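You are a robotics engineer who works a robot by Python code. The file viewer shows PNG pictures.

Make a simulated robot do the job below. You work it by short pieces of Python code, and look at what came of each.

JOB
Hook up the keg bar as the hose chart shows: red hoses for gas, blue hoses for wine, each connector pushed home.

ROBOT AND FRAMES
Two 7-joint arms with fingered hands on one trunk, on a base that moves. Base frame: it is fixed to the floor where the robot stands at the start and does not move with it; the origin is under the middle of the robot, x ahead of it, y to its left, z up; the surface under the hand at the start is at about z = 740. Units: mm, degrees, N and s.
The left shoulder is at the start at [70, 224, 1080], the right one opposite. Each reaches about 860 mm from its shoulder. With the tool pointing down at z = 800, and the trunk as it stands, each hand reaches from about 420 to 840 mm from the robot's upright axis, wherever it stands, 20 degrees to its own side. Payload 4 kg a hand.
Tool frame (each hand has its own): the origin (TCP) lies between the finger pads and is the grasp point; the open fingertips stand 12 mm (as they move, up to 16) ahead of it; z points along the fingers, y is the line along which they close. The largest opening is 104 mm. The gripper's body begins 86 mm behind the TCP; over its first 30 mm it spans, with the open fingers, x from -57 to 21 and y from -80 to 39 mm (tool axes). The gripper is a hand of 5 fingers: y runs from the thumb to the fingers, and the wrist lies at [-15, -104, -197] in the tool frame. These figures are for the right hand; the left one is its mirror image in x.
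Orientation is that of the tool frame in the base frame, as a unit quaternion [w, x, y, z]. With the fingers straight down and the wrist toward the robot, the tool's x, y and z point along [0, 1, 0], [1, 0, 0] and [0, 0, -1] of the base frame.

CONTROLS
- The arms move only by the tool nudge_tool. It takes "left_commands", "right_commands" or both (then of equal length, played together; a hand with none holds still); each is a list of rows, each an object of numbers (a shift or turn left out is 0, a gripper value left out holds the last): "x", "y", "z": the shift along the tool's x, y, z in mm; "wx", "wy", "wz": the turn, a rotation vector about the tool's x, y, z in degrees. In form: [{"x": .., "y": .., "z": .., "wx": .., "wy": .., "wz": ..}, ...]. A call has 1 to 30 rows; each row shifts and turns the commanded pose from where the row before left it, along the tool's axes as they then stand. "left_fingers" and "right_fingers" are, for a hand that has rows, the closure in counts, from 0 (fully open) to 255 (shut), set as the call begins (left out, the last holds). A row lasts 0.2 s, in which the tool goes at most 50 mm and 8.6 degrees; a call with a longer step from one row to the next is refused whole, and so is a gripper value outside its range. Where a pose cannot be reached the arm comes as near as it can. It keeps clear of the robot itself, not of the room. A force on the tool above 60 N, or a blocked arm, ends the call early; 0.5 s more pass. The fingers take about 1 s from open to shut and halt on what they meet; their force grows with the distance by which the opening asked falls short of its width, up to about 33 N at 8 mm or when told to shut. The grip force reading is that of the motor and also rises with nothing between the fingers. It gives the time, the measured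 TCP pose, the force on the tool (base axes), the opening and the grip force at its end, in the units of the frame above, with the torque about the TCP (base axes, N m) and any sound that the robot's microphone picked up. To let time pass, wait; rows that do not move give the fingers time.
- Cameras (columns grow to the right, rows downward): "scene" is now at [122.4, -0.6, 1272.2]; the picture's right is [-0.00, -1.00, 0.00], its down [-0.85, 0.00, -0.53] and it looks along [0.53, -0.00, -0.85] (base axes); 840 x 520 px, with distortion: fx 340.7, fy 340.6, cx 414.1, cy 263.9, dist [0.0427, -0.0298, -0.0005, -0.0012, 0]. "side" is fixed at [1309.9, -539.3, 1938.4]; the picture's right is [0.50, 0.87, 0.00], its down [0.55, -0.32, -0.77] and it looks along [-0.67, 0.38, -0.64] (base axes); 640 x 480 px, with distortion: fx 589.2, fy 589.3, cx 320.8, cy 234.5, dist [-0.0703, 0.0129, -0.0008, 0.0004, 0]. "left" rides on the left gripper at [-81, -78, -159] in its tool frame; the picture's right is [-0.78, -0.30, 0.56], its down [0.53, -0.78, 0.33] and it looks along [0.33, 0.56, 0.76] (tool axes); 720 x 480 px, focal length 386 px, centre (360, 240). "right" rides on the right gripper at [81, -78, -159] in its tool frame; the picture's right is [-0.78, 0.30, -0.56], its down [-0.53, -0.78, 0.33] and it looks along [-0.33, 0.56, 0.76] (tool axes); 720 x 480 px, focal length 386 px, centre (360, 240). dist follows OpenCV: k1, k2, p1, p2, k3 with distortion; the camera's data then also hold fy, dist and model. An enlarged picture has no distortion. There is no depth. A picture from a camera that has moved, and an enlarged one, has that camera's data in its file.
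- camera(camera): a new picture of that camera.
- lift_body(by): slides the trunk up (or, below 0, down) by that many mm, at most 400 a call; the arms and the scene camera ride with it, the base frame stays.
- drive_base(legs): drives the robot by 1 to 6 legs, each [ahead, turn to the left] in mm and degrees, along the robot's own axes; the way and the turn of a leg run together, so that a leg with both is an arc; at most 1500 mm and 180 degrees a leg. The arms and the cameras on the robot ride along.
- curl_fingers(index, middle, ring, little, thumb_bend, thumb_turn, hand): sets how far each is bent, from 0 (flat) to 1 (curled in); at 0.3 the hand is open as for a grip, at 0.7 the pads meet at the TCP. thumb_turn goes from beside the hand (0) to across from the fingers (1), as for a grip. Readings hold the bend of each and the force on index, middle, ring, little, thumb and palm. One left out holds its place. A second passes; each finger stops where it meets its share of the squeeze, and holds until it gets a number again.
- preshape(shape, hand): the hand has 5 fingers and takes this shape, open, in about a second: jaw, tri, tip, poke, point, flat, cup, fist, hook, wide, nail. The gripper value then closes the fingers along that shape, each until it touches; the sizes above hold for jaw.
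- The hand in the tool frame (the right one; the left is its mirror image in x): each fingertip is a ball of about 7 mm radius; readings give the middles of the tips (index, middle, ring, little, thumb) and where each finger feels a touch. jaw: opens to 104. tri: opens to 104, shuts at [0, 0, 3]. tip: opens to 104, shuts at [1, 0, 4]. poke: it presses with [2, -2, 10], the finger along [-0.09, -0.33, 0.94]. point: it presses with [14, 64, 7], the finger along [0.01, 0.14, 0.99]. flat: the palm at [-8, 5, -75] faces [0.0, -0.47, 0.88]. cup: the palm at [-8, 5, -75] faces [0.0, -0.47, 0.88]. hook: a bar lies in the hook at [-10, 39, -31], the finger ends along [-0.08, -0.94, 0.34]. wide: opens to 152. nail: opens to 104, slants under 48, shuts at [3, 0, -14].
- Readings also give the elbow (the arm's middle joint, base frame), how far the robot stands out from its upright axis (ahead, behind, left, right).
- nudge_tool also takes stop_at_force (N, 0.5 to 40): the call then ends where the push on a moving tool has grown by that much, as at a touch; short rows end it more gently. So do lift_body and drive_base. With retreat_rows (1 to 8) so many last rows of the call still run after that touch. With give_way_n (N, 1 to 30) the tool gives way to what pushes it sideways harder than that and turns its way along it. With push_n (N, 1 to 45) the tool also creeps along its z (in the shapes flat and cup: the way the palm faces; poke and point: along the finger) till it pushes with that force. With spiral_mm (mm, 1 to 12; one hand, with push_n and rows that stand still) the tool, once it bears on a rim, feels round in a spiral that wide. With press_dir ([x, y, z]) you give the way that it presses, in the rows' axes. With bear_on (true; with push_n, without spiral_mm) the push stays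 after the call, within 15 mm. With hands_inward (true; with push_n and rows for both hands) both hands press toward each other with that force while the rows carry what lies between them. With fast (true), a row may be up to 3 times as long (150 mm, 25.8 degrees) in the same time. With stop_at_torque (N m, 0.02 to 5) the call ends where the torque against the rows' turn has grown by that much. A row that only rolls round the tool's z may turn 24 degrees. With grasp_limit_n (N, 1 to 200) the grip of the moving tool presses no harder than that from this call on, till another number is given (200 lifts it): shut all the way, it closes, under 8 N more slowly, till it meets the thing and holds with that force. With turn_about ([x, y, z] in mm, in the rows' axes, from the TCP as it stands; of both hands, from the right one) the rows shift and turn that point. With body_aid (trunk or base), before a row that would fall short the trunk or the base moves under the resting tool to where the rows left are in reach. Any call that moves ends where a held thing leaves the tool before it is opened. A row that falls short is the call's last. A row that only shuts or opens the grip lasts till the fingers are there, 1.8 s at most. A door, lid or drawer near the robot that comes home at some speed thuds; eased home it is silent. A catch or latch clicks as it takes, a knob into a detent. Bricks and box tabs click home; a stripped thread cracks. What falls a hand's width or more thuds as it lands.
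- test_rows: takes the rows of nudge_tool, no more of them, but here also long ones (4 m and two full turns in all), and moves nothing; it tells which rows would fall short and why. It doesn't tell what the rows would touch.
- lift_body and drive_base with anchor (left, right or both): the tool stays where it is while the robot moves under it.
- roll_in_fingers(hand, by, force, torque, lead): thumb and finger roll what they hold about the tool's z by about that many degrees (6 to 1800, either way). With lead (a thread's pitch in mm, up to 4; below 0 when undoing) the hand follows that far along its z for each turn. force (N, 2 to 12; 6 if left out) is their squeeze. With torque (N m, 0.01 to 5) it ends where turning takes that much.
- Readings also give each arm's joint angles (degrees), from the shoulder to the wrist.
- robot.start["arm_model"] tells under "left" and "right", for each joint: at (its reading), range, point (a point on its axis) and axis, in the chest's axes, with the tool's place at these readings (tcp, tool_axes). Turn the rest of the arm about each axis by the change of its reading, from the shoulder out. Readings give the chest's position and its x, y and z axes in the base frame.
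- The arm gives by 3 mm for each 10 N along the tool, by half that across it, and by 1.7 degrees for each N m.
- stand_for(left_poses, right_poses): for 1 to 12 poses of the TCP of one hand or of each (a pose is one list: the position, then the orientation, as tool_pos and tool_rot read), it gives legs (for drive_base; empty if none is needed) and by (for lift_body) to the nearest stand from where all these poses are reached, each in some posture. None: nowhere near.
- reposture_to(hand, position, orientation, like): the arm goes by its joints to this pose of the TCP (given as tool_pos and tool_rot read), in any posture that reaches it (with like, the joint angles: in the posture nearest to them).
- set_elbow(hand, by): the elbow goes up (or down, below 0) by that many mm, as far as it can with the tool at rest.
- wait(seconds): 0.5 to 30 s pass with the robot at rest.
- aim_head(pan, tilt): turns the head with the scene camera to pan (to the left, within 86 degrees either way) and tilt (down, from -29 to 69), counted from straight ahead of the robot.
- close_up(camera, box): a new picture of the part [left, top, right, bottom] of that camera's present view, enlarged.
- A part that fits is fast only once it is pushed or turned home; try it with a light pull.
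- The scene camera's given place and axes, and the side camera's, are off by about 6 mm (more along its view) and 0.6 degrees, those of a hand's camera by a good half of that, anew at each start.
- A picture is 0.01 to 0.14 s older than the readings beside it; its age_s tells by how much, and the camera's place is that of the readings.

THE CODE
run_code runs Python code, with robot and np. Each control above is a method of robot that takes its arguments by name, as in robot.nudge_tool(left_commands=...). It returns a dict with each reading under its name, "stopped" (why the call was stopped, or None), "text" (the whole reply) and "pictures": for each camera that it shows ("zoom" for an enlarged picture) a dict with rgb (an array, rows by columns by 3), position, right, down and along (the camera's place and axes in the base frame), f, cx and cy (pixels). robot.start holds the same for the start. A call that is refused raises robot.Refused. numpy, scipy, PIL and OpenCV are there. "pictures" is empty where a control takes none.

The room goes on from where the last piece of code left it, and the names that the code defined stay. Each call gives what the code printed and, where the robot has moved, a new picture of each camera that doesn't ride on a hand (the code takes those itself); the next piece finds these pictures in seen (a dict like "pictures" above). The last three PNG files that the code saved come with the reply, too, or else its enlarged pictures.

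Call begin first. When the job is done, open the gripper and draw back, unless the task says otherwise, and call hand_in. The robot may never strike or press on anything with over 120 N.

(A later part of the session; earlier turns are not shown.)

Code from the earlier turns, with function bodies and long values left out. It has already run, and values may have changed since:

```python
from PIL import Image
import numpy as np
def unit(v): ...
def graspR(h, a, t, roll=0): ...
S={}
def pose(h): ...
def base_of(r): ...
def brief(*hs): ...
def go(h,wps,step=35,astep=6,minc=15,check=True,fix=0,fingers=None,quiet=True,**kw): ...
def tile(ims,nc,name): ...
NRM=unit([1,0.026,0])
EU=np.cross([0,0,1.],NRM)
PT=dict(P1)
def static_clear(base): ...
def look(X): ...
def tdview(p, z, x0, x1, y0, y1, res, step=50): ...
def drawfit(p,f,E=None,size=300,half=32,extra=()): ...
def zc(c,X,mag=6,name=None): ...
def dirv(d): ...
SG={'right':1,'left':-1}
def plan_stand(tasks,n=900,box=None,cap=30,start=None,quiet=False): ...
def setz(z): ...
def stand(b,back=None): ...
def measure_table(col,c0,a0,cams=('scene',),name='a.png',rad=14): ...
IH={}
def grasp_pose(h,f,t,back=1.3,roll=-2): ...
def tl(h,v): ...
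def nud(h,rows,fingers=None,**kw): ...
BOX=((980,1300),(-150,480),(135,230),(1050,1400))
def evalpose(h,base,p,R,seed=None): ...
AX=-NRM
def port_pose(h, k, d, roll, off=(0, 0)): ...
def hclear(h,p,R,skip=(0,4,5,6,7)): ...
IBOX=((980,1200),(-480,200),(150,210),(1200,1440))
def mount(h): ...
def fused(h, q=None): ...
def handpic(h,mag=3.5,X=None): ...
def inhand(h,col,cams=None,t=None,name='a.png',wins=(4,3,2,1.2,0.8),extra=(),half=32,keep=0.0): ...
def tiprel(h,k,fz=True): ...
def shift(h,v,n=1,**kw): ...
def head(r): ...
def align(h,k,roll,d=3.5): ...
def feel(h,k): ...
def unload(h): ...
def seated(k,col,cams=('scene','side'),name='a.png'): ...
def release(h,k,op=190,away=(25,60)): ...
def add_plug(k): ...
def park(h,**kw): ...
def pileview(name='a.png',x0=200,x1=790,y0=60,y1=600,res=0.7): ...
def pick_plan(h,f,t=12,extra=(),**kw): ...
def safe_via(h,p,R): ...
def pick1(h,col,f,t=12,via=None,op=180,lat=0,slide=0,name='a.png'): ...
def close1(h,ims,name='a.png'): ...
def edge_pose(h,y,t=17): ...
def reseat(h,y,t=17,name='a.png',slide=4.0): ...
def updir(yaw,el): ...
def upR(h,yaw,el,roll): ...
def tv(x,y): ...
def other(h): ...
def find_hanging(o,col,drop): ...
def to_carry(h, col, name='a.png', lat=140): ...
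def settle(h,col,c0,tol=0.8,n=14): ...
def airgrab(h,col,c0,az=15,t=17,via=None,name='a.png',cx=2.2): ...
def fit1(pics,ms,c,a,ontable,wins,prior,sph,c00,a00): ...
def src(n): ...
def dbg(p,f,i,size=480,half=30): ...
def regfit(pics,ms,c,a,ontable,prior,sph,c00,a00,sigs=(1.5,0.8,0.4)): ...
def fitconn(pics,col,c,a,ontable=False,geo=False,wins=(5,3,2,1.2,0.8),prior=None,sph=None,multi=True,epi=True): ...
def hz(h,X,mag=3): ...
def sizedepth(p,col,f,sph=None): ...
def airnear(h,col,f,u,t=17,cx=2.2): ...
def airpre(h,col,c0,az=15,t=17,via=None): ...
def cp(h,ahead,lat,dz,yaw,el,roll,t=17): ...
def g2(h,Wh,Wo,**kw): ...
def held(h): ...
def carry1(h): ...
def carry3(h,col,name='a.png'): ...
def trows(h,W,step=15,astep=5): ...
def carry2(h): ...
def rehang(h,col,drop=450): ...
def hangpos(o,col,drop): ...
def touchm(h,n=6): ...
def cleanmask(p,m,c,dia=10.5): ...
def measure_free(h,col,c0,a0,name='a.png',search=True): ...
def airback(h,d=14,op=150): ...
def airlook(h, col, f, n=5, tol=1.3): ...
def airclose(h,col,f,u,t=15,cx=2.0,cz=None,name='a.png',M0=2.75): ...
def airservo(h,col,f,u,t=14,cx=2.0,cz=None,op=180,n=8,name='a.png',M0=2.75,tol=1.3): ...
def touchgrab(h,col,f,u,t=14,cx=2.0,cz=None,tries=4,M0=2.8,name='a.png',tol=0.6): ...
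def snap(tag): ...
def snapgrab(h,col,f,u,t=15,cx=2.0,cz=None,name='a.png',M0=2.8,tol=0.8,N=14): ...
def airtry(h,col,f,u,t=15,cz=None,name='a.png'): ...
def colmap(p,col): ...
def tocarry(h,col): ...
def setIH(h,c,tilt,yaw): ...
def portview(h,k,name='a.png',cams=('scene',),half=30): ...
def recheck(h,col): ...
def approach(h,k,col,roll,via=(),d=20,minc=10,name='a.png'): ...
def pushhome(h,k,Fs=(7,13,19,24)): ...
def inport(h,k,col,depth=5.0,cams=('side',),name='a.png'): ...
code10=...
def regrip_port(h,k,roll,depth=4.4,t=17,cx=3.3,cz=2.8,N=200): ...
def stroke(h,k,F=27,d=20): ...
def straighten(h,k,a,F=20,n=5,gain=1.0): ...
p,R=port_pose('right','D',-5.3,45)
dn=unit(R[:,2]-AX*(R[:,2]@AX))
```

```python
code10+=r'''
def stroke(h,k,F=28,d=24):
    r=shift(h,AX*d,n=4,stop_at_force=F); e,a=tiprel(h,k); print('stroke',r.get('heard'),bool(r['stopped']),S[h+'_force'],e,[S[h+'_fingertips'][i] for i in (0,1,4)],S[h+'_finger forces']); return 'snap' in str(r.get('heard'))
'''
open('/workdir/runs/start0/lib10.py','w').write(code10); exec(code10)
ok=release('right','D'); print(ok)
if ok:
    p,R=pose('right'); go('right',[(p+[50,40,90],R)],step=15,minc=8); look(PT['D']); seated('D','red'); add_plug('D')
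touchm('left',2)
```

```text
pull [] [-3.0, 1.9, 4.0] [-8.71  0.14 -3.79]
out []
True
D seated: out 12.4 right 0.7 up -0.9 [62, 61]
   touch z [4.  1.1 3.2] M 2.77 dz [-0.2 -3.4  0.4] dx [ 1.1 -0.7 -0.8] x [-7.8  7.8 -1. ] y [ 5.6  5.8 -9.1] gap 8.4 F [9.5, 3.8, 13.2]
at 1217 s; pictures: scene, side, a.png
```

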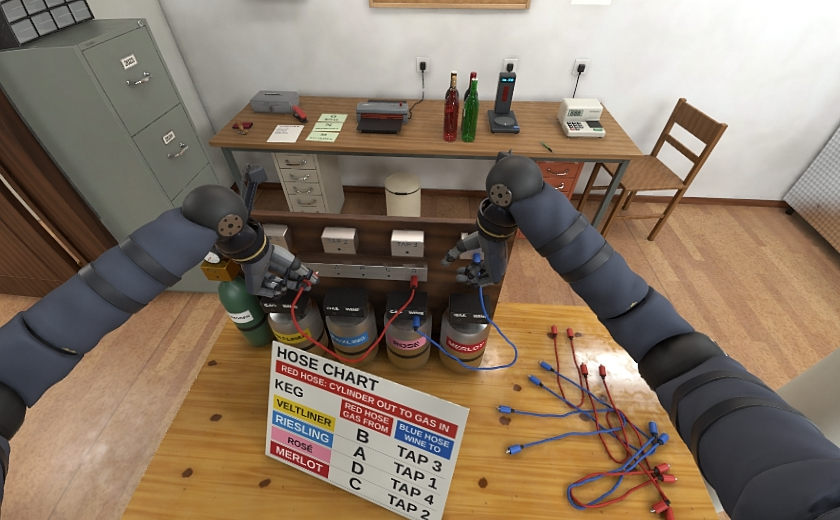

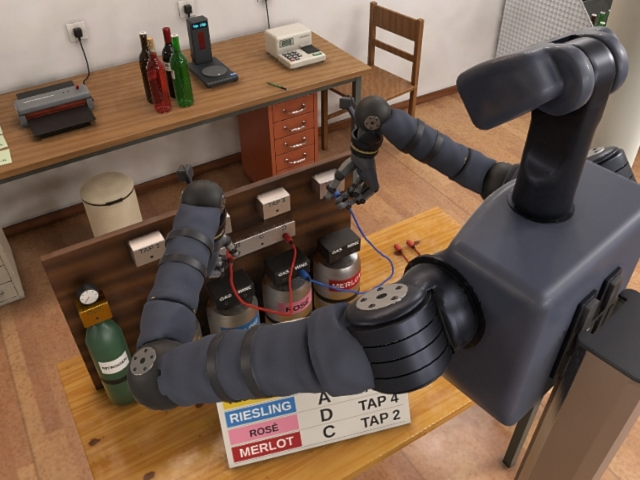

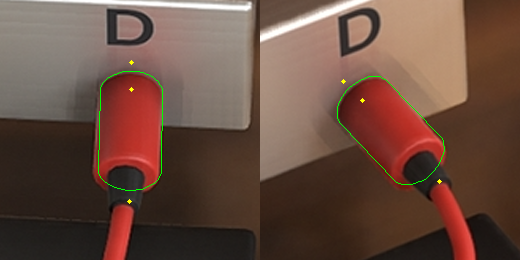

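```python
go('right',[park('right')],minc=12)
fl=inhand('left','red',name='b.png')
approach('left','RoG','red',42,via=[port_pose('left','RoG',45,42,off=(-50,110)),port_pose('left','RoG',30,42,off=(-15,35))]); touchm('left',2)
portview('left','RoG',cams=('side','scene'),half=42)
```

```text
left c [-3.57 -0.99  1.39] tilt 26.5 yaw -6.0 tip [-23.11  -3.29  11.13] [55, 14] (0.2, 0.058, 0.13, [-0.4])
t 1224.3 stopped None base [ 997.3  -17.1 -169.  1418.3]
  left [437.4, -121.4, 957.2] [-0.335, 0.909, 0.142, -0.202] F [-0.4, 0.1, 0.2] gap 7.3 grip 13.8 q [42.0, 13.0, -65.0, 78.0, 31.0, -76.0, 158.0]
left c [-3.68 -1.11  1.51] tilt 26.3 yaw -7.5 tip [-23.19  -3.99  11.14] [44] (0.18, 0.081, 0.2, [])
(array([21.82, -0.47,  0.03]), array([0.89, 1.36]))
   touch z [4.3 0.8 3.3] M 2.80 dz [ 0.4 -3.7  0.6] dx [ 0.2 -0.4 -1.2] x [-7.6  8.  -1.4] y [ 6.4  6.4 -9.1] gap 7.3 F [8.7, 4.0, 12.6]
at 1225 s; pictures: scene, side, b.png, a.png
```

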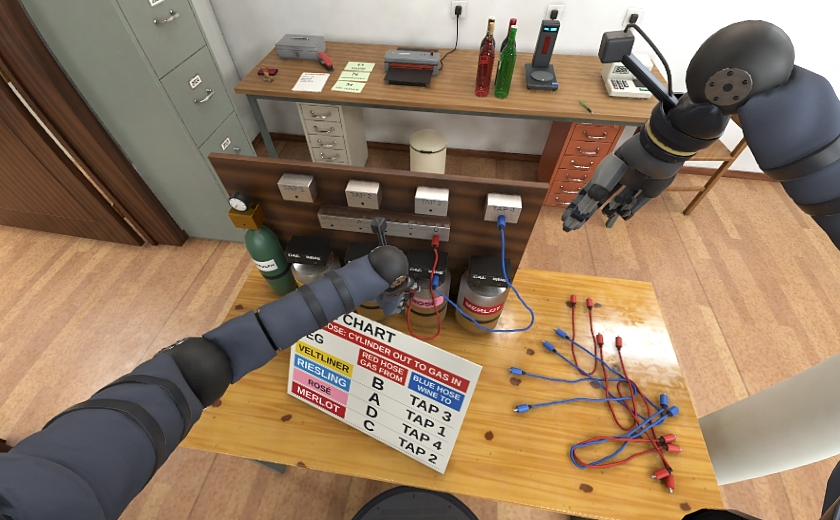

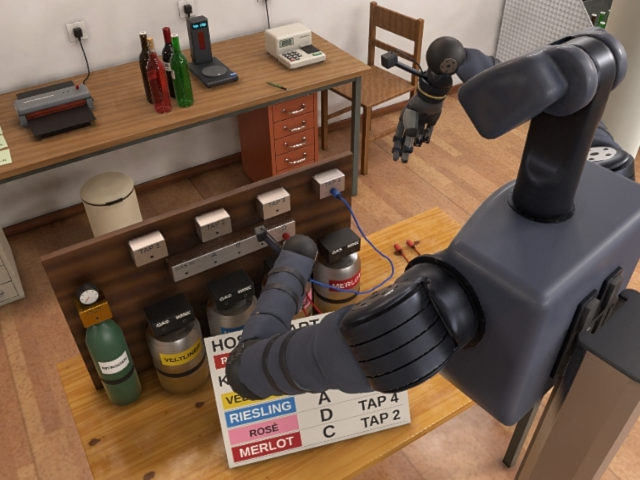

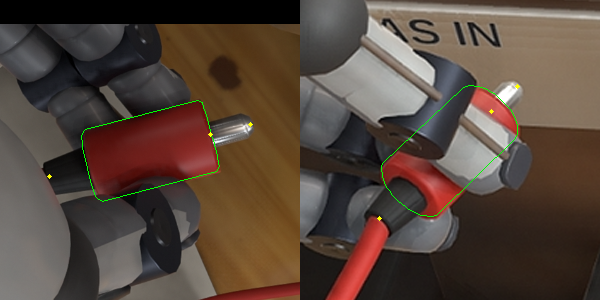

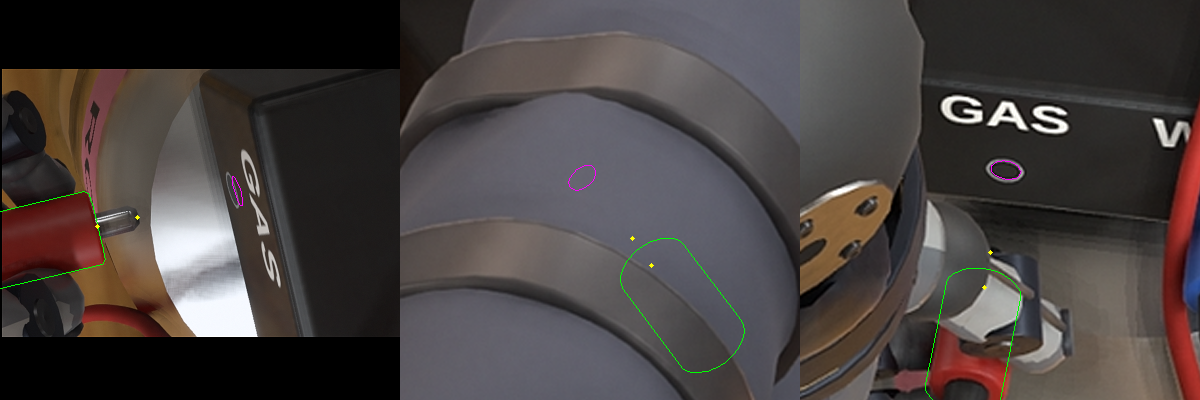

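```python
code10+=r'''
def enter(h,k,roll):
    if not align(h,k,roll): print('ALIGN STOPPED'); return False
    ims=portview(h,k,name=None); nud(h,[{}]*2,255,grasp_limit_n=20); e=feel(h,k)
    r=nud(h,[{}]*5,push_n=7,press_dir=tl(h,AX)); e,a=tiprel(h,k); print(7,head(r),S[h+'_force'],e); touchm(h,1)
    ims+=portview(h,k,name=None); tile(ims,4,'a.png'); return e[0]<-2.8
'''
open('/workdir/runs/start0/lib10.py','w').write(code10); exec(code10)
print(enter('left','RoG',42))
for t in (10,14,18,22):
    ih=IH['left']; setIH('left',[-9.5,0,5.3],t,0); print(t,[hclear('left',*port_pose('left','RoG',-12,ro)) for ro in (42,)],evalpose('left',base_of(S),*port_pose('left','RoG',-9,42))[0]); IH['left']=ih
```

```text
aligned [1.5  0.9  0.28]
aligned [ 1.03 -1.13  0.23]
feel [ 0.06 -0.79 -1.01] [-0.12 -0.12] [1.2, 0.7, -0.1] True
7 [] [3.9, -0.2, 1.8] [-3.82 -0.37  0.02]
   touch z [3.9 0.8 2.5] M 2.40 dz [-0.5 -2.9 -0.9] dx [ 0.6 -1.5 -0.4] x [-6.6  7.1  1.7] y [ 5.8  5.9 -7.8] gap 7.8 F [11.8, 8.5, 19.6]
True
10 [{'bar': (7, 14), 'chart': (71, 17), 'plugs': (37, 1)}] 22.700413944523817
14 [{'bar': (12, 14), 'chart': (65, 19), 'plugs': (36, 1)}] 24.109192646454815
18 [{'bar': (17, 14), 'chart': (60, 19), 'plugs': (35, 1)}] 24.203454506944915
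22 [{'bar': (19, 1), 'chart': (55, 19), 'plugs': (34, 1)}] 23.199822940132982
at 1231 s; pictures: scene, side, a.png
```

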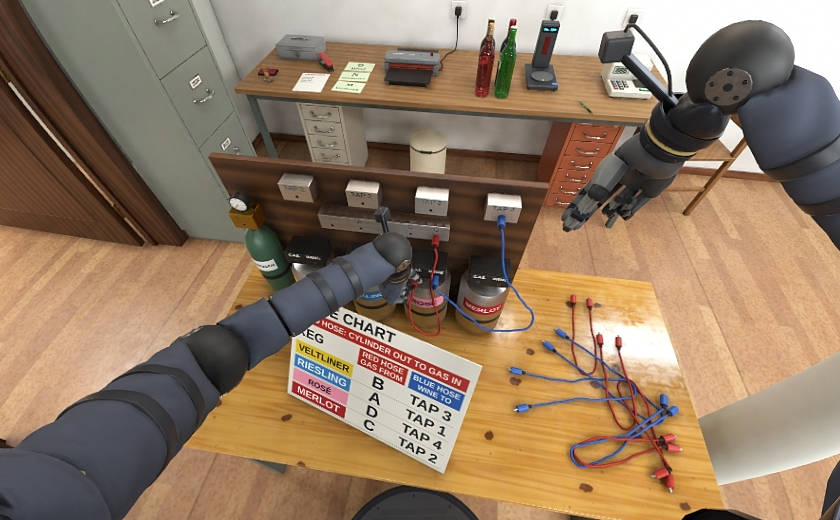

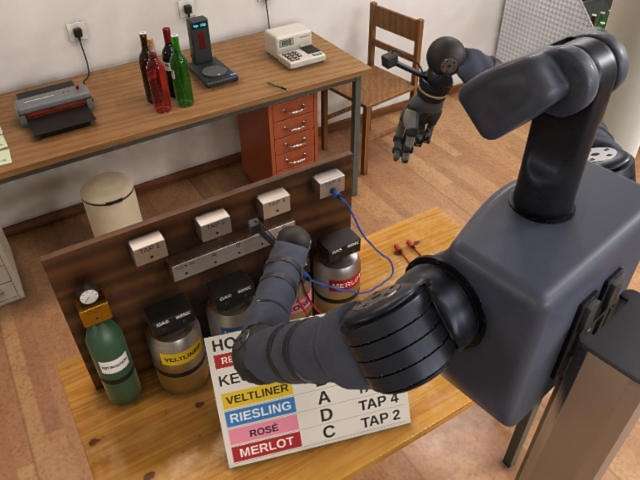

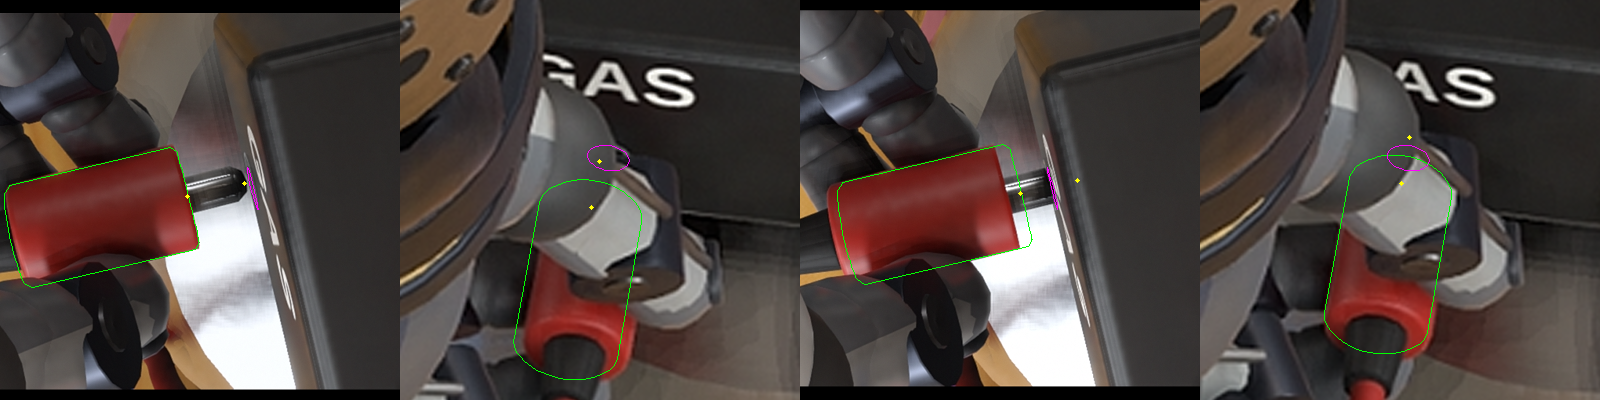

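```python
s=stroke('left','RoG',F=11,d=12); f=inport('left','RoG','red',depth=5,cams=('scene',))
```

```text
stroke snap False [13.8, -1.3, -0.1] [-11.38  -1.43  -0.58] [[-7.8, 9.9, 4.2], [8.5, 9.4, 3.8], [2.7, -13.2, 2.2]] [14.0, 8.1, 0.1, 0.1, 18.5, 0.0]
tip [-8.4 -0.2 -0.4] ang [3. 1.] [42, 13] (0.3, 0.104, 0.35, [0.2]) in hand [-1.1 -0.3  0.3] [-0.87 -0.2   0.46]
at 1232 s; pictures: scene, side, a.png
```

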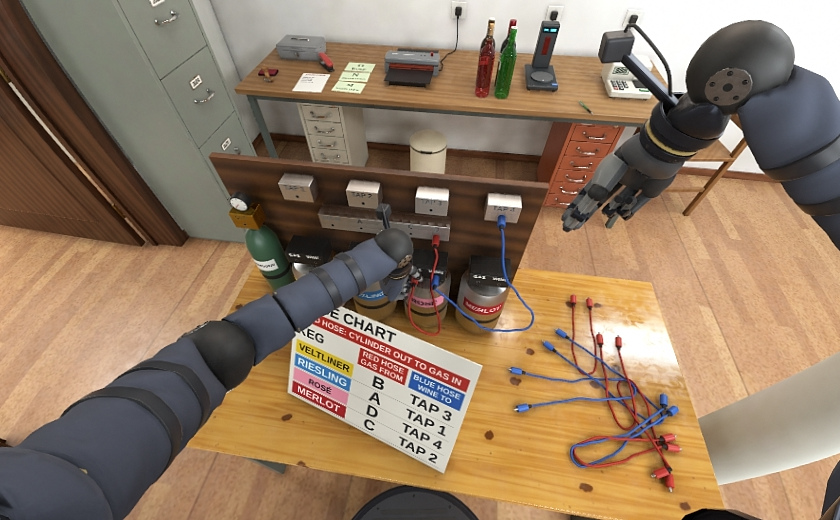

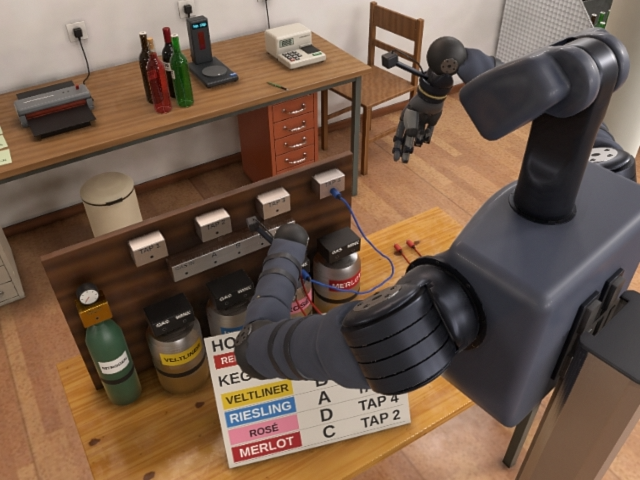

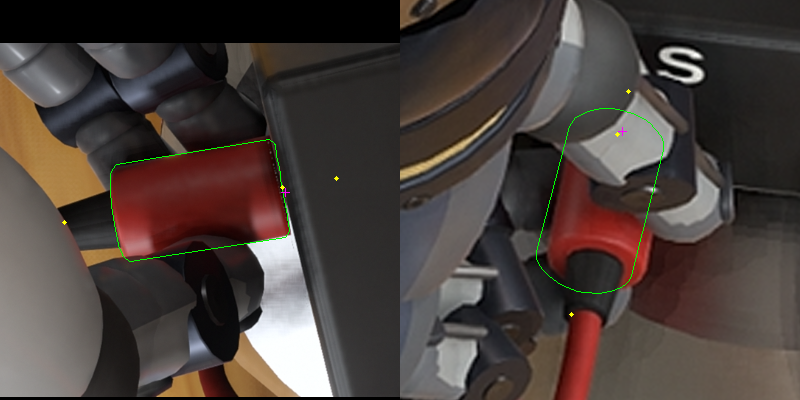

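```python
ok=release('left','RoG',away=(25,50)); print(ok)
if ok:
    p,R=pose('left'); go('left',[(p+[15,-30,110],R),(p+[40,-70,220],R)],step=15,minc=8); go('left',[park('left')],minc=12); look(PT['RoG']); seated('RoG','red'); add_plug('RoG')
```

```text
pull [] [-3.9, 0.5, -0.2] [-9.01 -0.57 -0.59]
out []
True
RoG seated: out 14.1 right -0.3 up 3.5 [50, 42]
at 1247 s; pictures: scene, side, a.png
```

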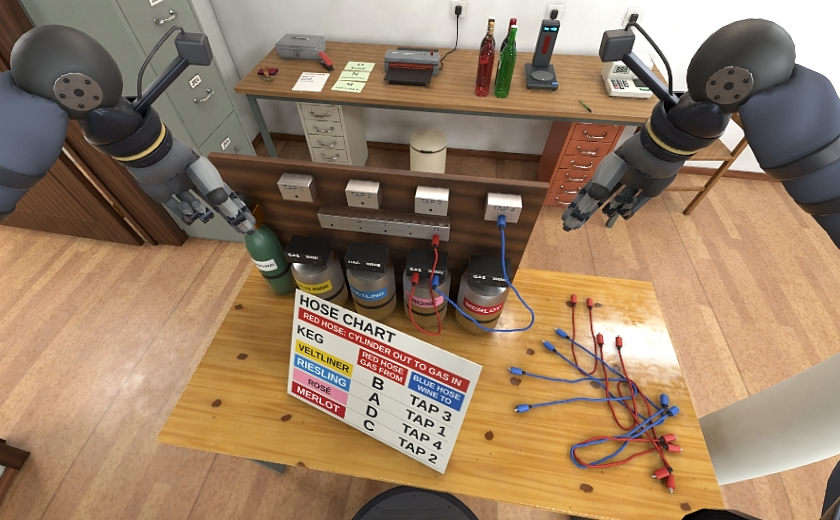

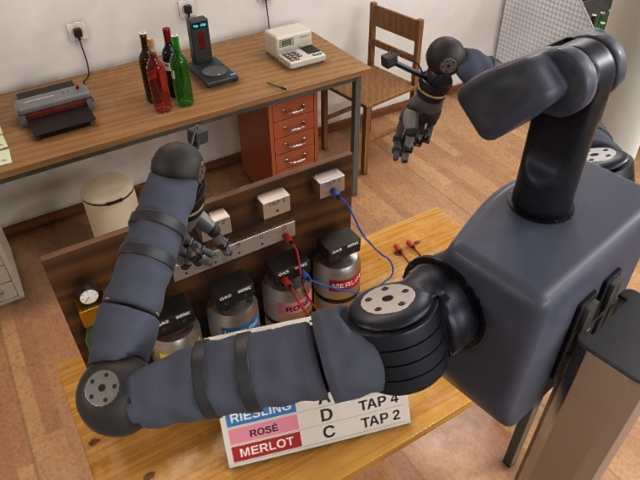

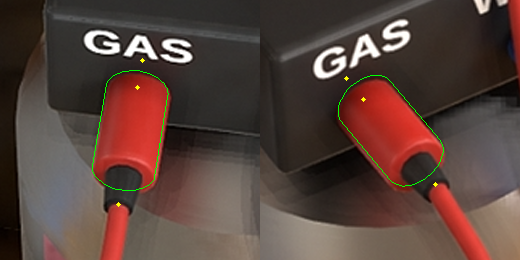

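```python
code10+=r'''
def seated(k,col,cams=('scene','side'),name='a.png'):
    ps=[zc(c,PT[k]+NRM*15,mag=6) for c in cams]; c0=PT[k]+NRM*13.5
    f=fitconn(ps,col,c0,AX,wins=(3,),epi=False,prior=lambda cc,aa:np.r_[(cc-c0)@EU*0.3,(cc-c0)[2]*1.5,(aa-AX)*10]); dd=f['c']-PT[k]
    print(k,'seated: out %.1f right %.1f up %.1f'%(dd@NRM,dd@EU,dd[2]),f['n']); ims=[drawfit(p,f,size=260) for p in ps]
    if name: tile(ims,len(ims),name)
    return ims
'''
open('/workdir/runs/start0/lib10.py','w').write(code10); exec(code10)
stand((1100,260,176,1380)); pp=pileview()
z=zc('scene',[500,380,745],mag=3,name='b.png')
```

```text
drive clear [(59, False), (58, True)] end 88
base [1090.9, 261.9, 179.3]
at 1257 s; pictures: scene, side, a.png, b.png
```

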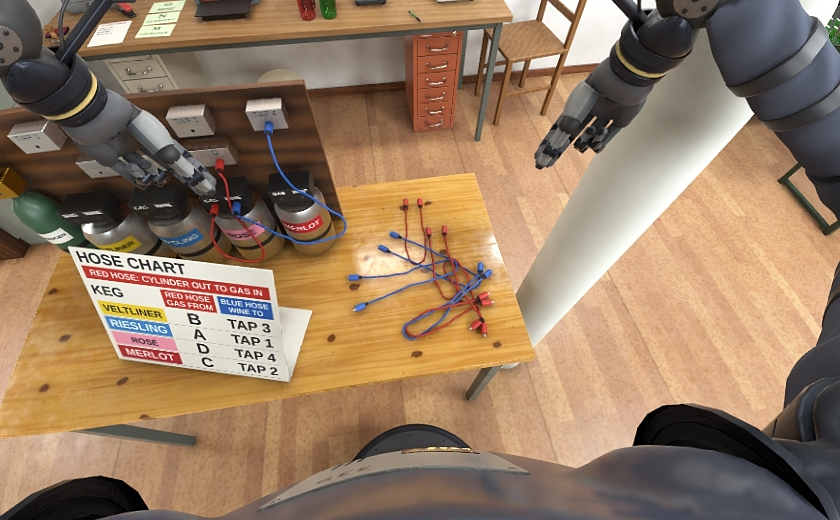

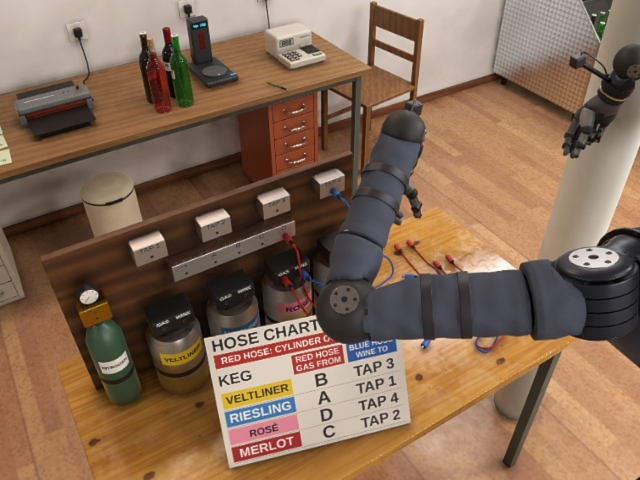

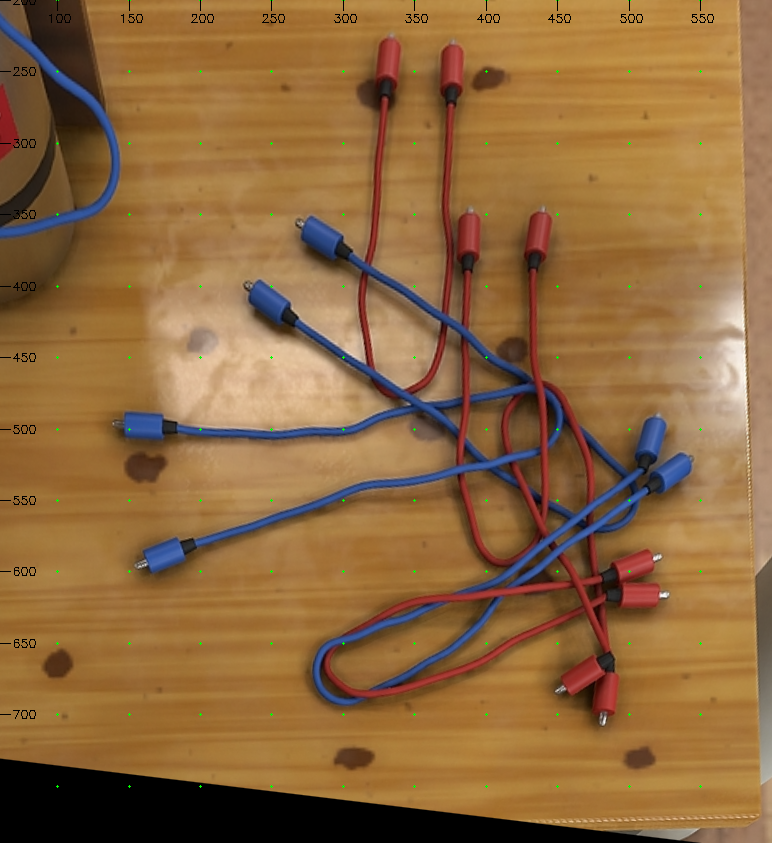

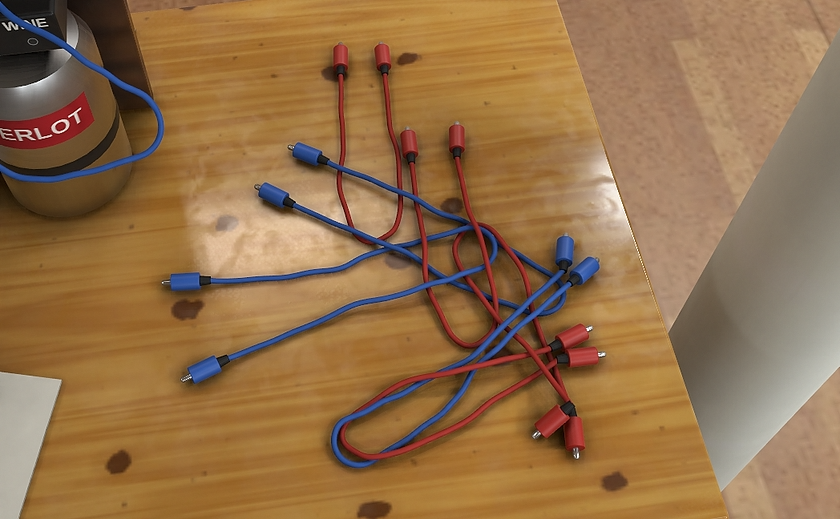

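```python
z=zc('scene',[520,430,745],mag=6); Image.fromarray(tdview(z,745,420,640,320,560,0.25)).save('a.png')
z=zc('scene',[640,400,745],mag=6); Image.fromarray(tdview(z,745,560,720,260,540,0.25)).save('b.png')
```

```text
at 1257 s; pictures: a.png, b.png
```

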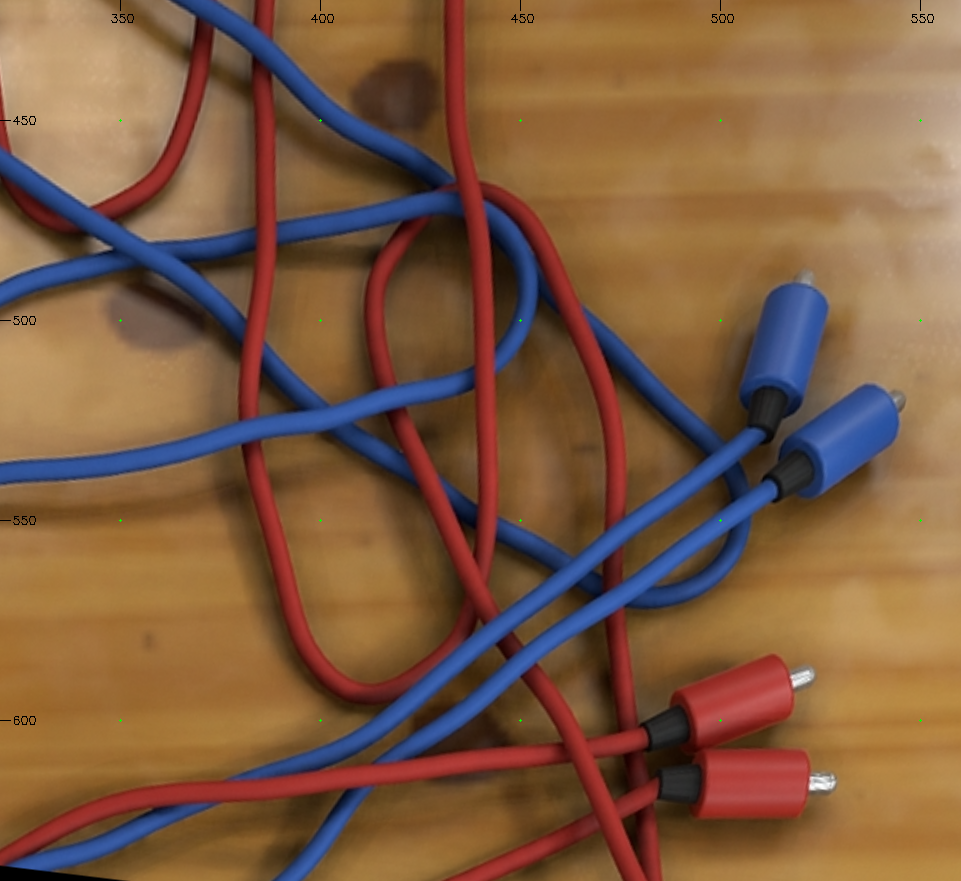

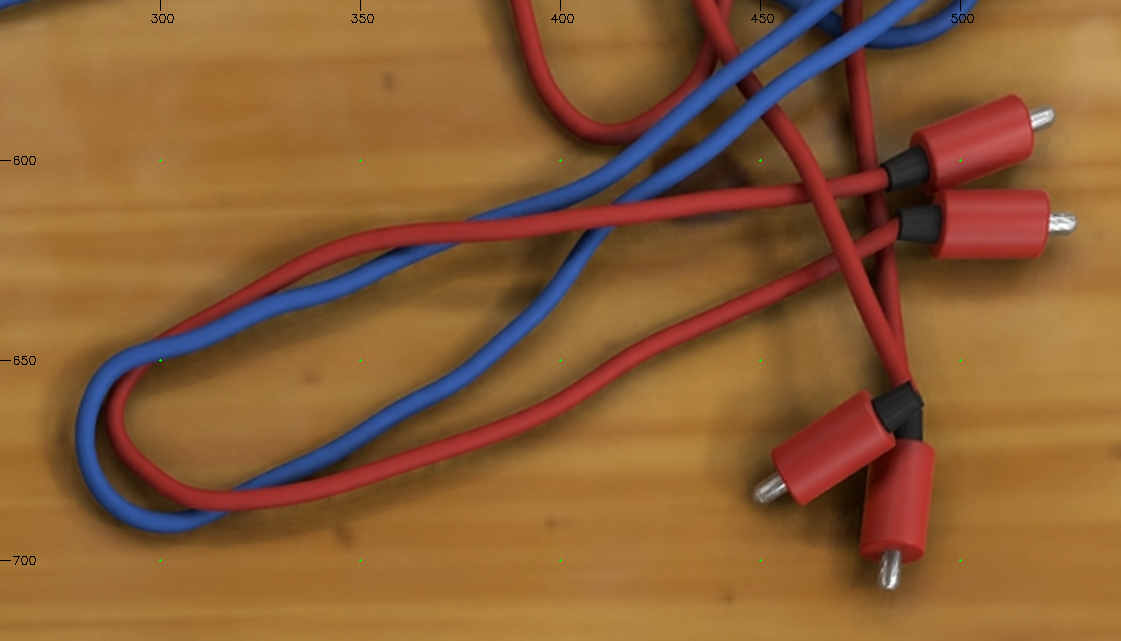

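```python
setIH('left',[-3,0,2.4],20,0); setIH('right',[3,0,2.4],20,0)
b0=base_of(S)
for h,k,ro in (('right','VW',40),('right','VW',25),('left','VW',40),('left','VG',40),('left','T3',40),('right','T3',40),('right','MG',40),('left','C',40),('right','B',15),('left','B',40),('left','A',40),('right','RiG',40),('left','RiG',40),('right','A',15),('left','OUT',40),('right','IN',25),('left','IN',40),('right','RiW',40),('left','T1',40),('right','MW',40),('left','T2',40)):
    tasks=[(h,*port_pose(h,k,d,ro)) for d in (-9,18)]
    bb,sc=plan_stand(tasks,box=IBOX,cap=22,n=200,quiet=True,start=(1020,PT[k][1],180,1400)); q=evalpose(h,bb,*tasks[0][1:])[1]
    print(h,k,ro,hclear(*tasks[0]),hclear(*tasks[1])['chart'],np.round(bb),round(sc),q.round(0))
```

```text
right VW 40 {'bar': (14, 1), 'chart': (20, 19), 'plugs': (161, 14)} (-2, 19) [1029. -381.  182. 1397.] 22 [ 44.  12. -57.  72.  31. -80. 149.]
right VW 25 {'bar': (14, 1), 'chart': (20, 19), 'plugs': (176, 14)} (4, 17) [1026. -390.  189. 1440.] 22 [ 38.  12. -52.  70.  15. -88. 150.]
left VW 40 {'bar': (10, 8), 'chart': (41, 19), 'plugs': (226, 1)} (24, 13) [1029. -373.  175. 1395.] 22 [ 38.  12. -47.  76.  24. -84. 150.]
left VG 40 {'bar': (15, 1), 'chart': (76, 13), 'plugs': (274, 1)} (64, 2) [1022. -410.  175. 1412.] 22 [ 36.  13. -47.  76.  23. -82. 149.]
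left T3 40 {'bar': (14, 1), 'chart': (181, 17), 'plugs': (77, 10)} (162, 17) [1049.  -84.  175. 1428.] 22 [ 64.  14. -59.  63.  46. -85. 148.]
right T3 40 {'bar': (14, 1), 'chart': (200, 12), 'plugs': (63, 14)} (178, 12) [1026. -134.  178. 1379.] 22 [ 74.  12. -72.  65.  59. -84. 148.]
right MG 40 {'bar': (9, 8), 'chart': (127, 21), 'plugs': (24, 24)} (102, 19) [1019.   25.  183. 1384.] 22 [ 42.  12. -52.  74.  28. -83. 148.]
left C 40 {'bar': (9, 8), 'chart': (126, 17), 'plugs': (42, 1)} (103, 17) [1012. -145.  174. 1396.] 22 [ 51.  12. -50.  71.  33. -88. 149.]
right B 15 {'bar': (10, 8), 'chart': (144, 13), 'plugs': (57, 8)} (120, 12) [1050. -296.  185. 1426.] 22 [ 68.  12. -84.  53.  44. -84. 148.]
left B 40 {'bar': (10, 8), 'chart': (111, 17), 'plugs': (97, 1)} (88, 17) [1054. -199.  176. 1328.] 22 [ 68.  12. -63.  61.  50. -85. 149.]
left A 40 {'bar': (10, 8), 'chart': (96, 17), 'plugs': (155, 1)} (74, 17) [1032. -262.  176. 1408.] 22 [ 57.  12. -60.  62.  41. -81. 150.]
right RiG 40 {'bar': (9, 8), 'chart': (47, 19), 'plugs': (63, 14)} (22, 19) [1009. -274.  182. 1395.] 22 [ 40.  11. -52.  76.  26. -83. 149.]
left RiG 40 {'bar': (15, 1), 'chart': (22, 19), 'plugs': (126, 1)} (0, 19) [1013. -262.  175. 1425.] 22 [ 35.  13. -47.  75.  22. -81. 150.]
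right A 15 {'bar': (10, 8), 'chart': (128, 13), 'plugs': (114, 8)} (104, 12) [1070. -327.  190. 1422.] 22 [ 59.  12. -61.  52.  25. -91. 141.]
left OUT 40 {'bar': (14, 1), 'chart': (203, 13), 'plugs': (407, 1)} (191, 1) [1020. -480.  180. 1400.] 22 [ 48.  15. -50.  77.  34. -88. 146.]
right IN 25 {'bar': (10, 8), 'chart': (109, 12), 'plugs': (166, 9)} (85, 12) [1105. -385.  193. 1294.] 22 [ 81.  24. -82.  58.  60. -88. 146.]
left IN 40 {'bar': (14, 1), 'chart': (92, 17), 'plugs': (215, 1)} (69, 12) [1066. -339.  175. 1333.] 22 [ 68.  11. -63.  58.  50. -84. 149.]
right RiW 40 {'bar': (14, 1), 'chart': (60, 19), 'plugs': (23, 14)} (34, 19) [1021. -231.  185. 1383.] 22 [ 39.  13. -47.  78.  25. -86. 147.]
left T1 40 {'bar': (14, 1), 'chart': (151, 12), 'plugs': (308, 1)} (136, 12) [1073. -360.  178. 1336.] 22 [ 80.  14. -72.  59.  63. -85. 147.]
right MW 40 {'bar': (14, 1), 'chart': (142, 21), 'plugs': (58, 24)} (121, 21) [1025.   73.  184. 1364.] 22 [ 44.  12. -51.  75.  30. -85. 148.]
left T2 40 {'bar': (14, 1), 'chart': (152, 17), 'plugs': (174, 1)} (136, 12) [1057. -211.  179. 1200.] 22 [ 109.   13. -104.   57.  101.  -80.  148.]
at 1257 s; pictures: none, as the robot has not moved
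```

```python
print(BOX)
f=measure_table('red',np.array([366,437,747.]),dirv(175))
for h in ('right','left'):
    for t in (10,):
        print(h); pick_plan(h,f,t=t,box=((850,1250),(0,1000),(120,260),(1100,1440)))
```

```text
((980, 1300), (-150, 480), (135, 230), (1050, 1400))
conn [366.77 436.35 747.05] 171.0 pitch 0.1 [78] (0.14, 0.079, 0.04, [])
right
hand clear {'bar': (161, 23), 'chart': (303, 23), 'plugs': (263, 23)} {'bar': (161, 23), 'chart': (299, 23), 'plugs': (248, 23)}
here -60 stand [1100.  254.  239. 1266.] 30 [(31, [18, 20, 63, 61, -47, -82, 101]), (30, [71, 19, 116, 77, -115, -43, 81])]
left
hand clear {'bar': (256, 8), 'chart': (431, 17), 'plugs': (434, 14)} {'bar': (256, 8), 'chart': (420, 17), 'plugs': (415, 14)}
here -60 stand [1160.  541.  120. 1228.] 30 [(30, [13, 69, -39, 60, 45, -79, 140]), (30, [8, 82, -33, 74, 53, -85, 142])]
at 1257 s; pictures: a.png
```

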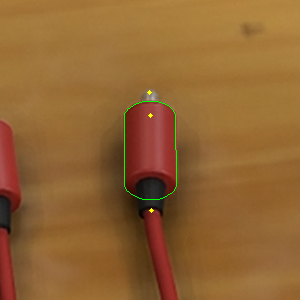

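```python
for h,box in (('right',((980,1250),(-100,480),(140,200),(1100,1440))),('left',((850,1250),(300,1000),(170,230),(1100,1440)))):
    print(h); bb,sc=pick_plan(h,f,t=10,box=box); print(static_clear(bb))
fr=dict(f,a=-f['a'])
for h in ('right','left'):
    print('rev',h); bb,sc=pick_plan(h,fr,t=2,box=((1060,1250),(100,480),(160,195),(1100,1440))); print(static_clear(bb))
```

```text
right
hand clear {'bar': (161, 23), 'chart': (303, 23), 'plugs': (263, 23)} {'bar': (161, 23), 'chart': (299, 23), 'plugs': (248, 23)}
here -60 stand [1049.   38.  199. 1194.] 30 [(30, [55, 55, -78, 60, 44, -83, 137]), (30, [87, 61, -116, 72, 62, -84, 142])]
{'bar': 113, 'chart': 96, 'pillar': 202, 'plugs': 119, 'table': 294}
left
hand clear {'bar': (256, 8), 'chart': (431, 17), 'plugs': (434, 14)} {'bar': (256, 8), 'chart': (420, 17), 'plugs': (415, 14)}
here -60 stand [1053.  674.  170. 1197.] 30.0 [(30, [70, 30, -102, 60, 48, -81, 139]), (30, [86, 34, -115, 72, 60, -85, 142])]
{'bar': 331, 'chart': 197, 'pillar': 76, 'plugs': 342, 'table': 298}
rev right
hand clear {'bar': (255, 9), 'chart': (457, 14), 'plugs': (433, 14)} {'bar': (255, 9), 'chart': (446, 14), 'plugs': (415, 14)}
here -60 stand [1060.  201.  195. 1100.] 12.4 [(12, [50, 32, -3, 42, 61, -95, -83]), (13, [65, 50, -50, 51, 103, -84, -71])]
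{'bar': 214, 'chart': 36, 'pillar': 71, 'plugs': 204, 'table': 201}
rev left
hand clear {'bar': (142, 23), 'chart': (326, 24), 'plugs': (267, 23)} {'bar': (142, 23), 'chart': (320, 24), 'plugs': (252, 23)}
here -60 stand [1091.  265.  180. 1380.] -60.0 [(-60, [0, 0, 0, 0, 0, 0, 0]), (-60, [0, 0, 0, 0, 0, 0, 0])]
{'bar': 260, 'chart': 216, 'pillar': 90, 'plugs': 247, 'table': 481}
at 1257 s; pictures: none, as the robot has not moved
```

```python
print(src('safe_via')[1])
stand((1055,45,198,1230)); look(f['c']); f=measure_table('red',f['c'],f['a'],name='b.png')
p,R=grasp_pose('right',f,7); print(evalpose('right',base_of(S),p,R)); brief('right'); brief('left')
```

```text
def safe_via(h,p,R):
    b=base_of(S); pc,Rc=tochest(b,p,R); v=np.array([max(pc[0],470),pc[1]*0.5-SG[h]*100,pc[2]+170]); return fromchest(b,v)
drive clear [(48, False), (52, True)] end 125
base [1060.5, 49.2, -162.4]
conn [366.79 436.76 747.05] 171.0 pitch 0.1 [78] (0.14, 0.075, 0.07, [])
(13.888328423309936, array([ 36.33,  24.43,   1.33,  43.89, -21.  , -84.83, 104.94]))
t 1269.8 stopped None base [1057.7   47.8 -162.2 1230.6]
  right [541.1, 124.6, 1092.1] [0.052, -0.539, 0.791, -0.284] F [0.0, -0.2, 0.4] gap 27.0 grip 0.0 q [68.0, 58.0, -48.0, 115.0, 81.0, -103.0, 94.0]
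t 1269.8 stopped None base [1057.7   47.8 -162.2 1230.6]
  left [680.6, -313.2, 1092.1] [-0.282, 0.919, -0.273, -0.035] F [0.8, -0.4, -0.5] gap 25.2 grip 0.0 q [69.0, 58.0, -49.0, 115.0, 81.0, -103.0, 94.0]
at 1270 s; pictures: scene, side, b.png
```

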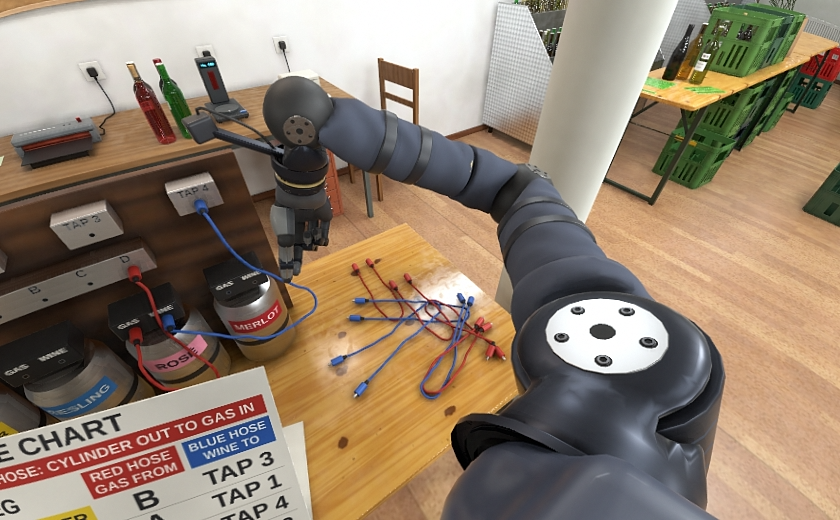

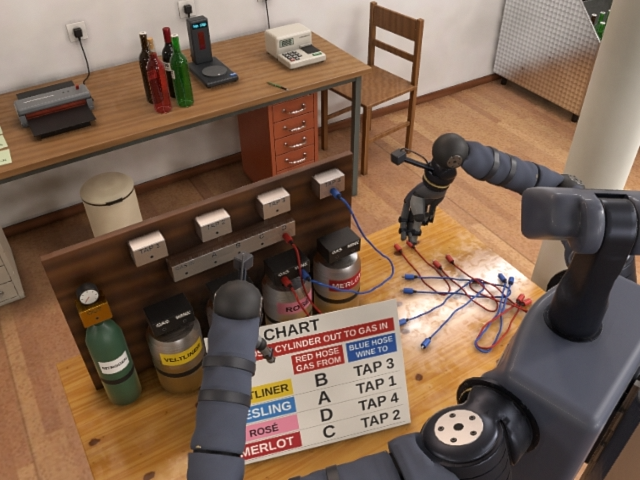

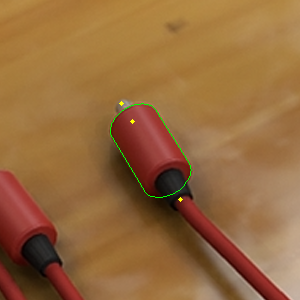

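```python
setz(1205)
p,R=grasp_pose('right',f,7)
ok=pick1('right','red',f,t=7,via=[(np.array([470,300,930.]),graspR('right',dirv(200),12,10)),(p+[20,-10,90],R)]); print(ok); touchm('right',3); brief('right')
```

```text
conn [367.26 436.11 747.06] 171.3 pitch -0.0 [61] (0.15, 0.121, 0.02, [])
down z 752.9 [0.2, -0.8, 3.2] [0.0, 0.0, 0.0, 0.0, 3.3, 0.1]
   gap 10.7 F [7.4, 8.8, 0.1, 0.0, 15.5, 0.1] d [[-1.0, -3.5, 2.7], [1.4, -3.3, 1.3], [-1.2, 5.6, 1.5]] touch [[8.8, 7.6, 5.6], [-8.0, 6.9, 4.9], [-1.0, -8.3, 5.5]]
   gap 9.9 F [6.0, 7.6, 0.0, 0.1, 13.5, 0.0] d [[-0.1, -4.2, 2.5], [-0.1, -3.1, 1.8], [0.6, 5.7, 2.9]] touch [[8.3, 7.9, 5.2], [-9.5, 7.1, 5.4], [-0.5, -7.8, 5.6]]
True
   touch z [5.1 4.7 5.1] M 4.96 dz [2.4 1.1 2.4] dx [0.6 0.4 0.3] x [ 9.  -9.  -0.8] y [ 7.8  7.2 -7.9] gap 9.9 F [6.0, 7.7, 13.6]
t 1283.6 stopped None base [1057.6   48.6 -162.2 1204.6]
  right [367.1, 436.0, 765.5] [-0.061, 0.077, 0.995, 0.024] F [-0.9, -0.6, -0.4] gap 9.9 grip 15.9 q [51.0, 46.0, -64.0, 51.0, 35.0, -87.0, 128.0]
at 1284 s; pictures: scene, side, a.png
```

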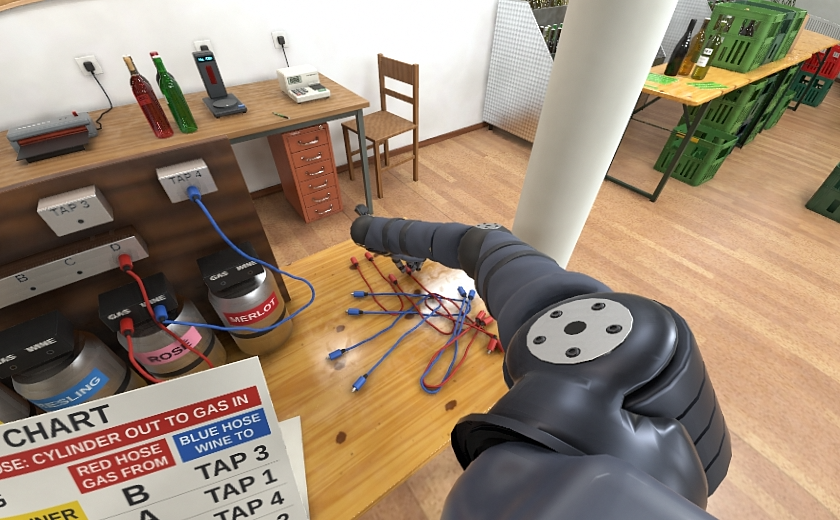

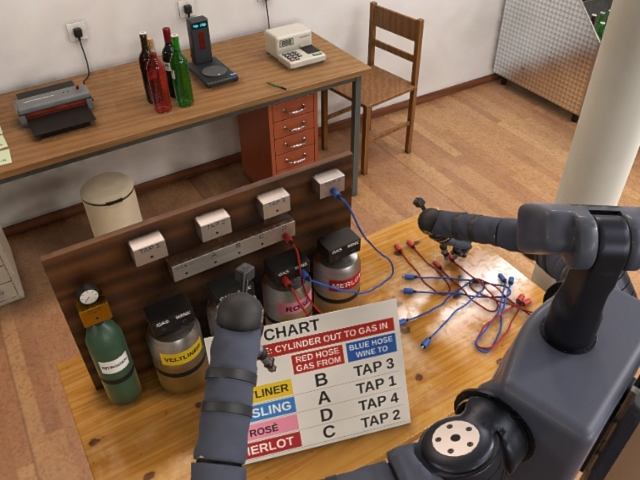

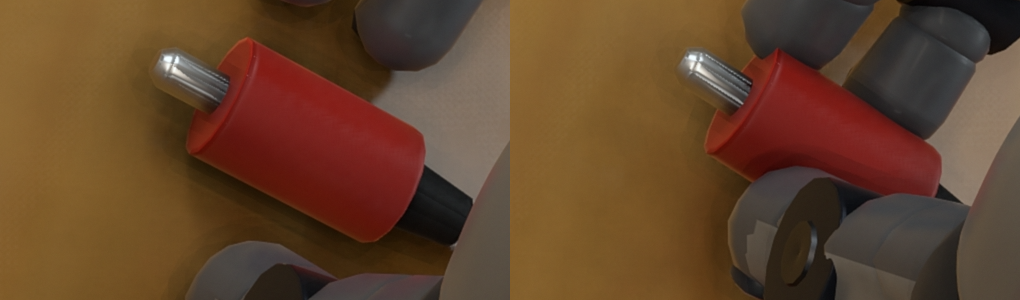

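```python
def pinR(h,yaw,el,roll,t=10): return graspR(h,updir(yaw,el),t,SG[h]*roll)
W=[(np.array([385,435,820.]),pinR('right',180,15,0)),(np.array([440,430,920.]),pinR('right',200,35,5))]
r=go('right',W,step=8,stop_at_force=2.5); touchm('right',2); brief('right')
look([480,400,800]); z=zc('scene',[500,400,780],mag=3,name='a.png'); z=zc('side',[500,400,800],mag=3.5,name='b.png')
```

```text
touch z [5.1 5.4 4.8] M 5.10 dz [1.1 1.8 2.2] dx [0.7 0.5 0.1] x [ 8.6 -9.  -1. ] y [ 7.2  5.6 -9.2] gap 8.8 F [5.6, 8.0, 13.6]
t 1291.7 stopped None base [1057.6   48.7 -162.2 1204.6]
  right [439.9, 430.9, 922.0] [-0.368, -0.169, 0.907, -0.112] F [0.7, -0.9, -0.6] gap 8.8 grip 15.6 q [29.0, 97.0, -63.0, 115.0, 14.0, -50.0, 167.0]
at 1293 s; pictures: scene, side, a.png, b.png
```

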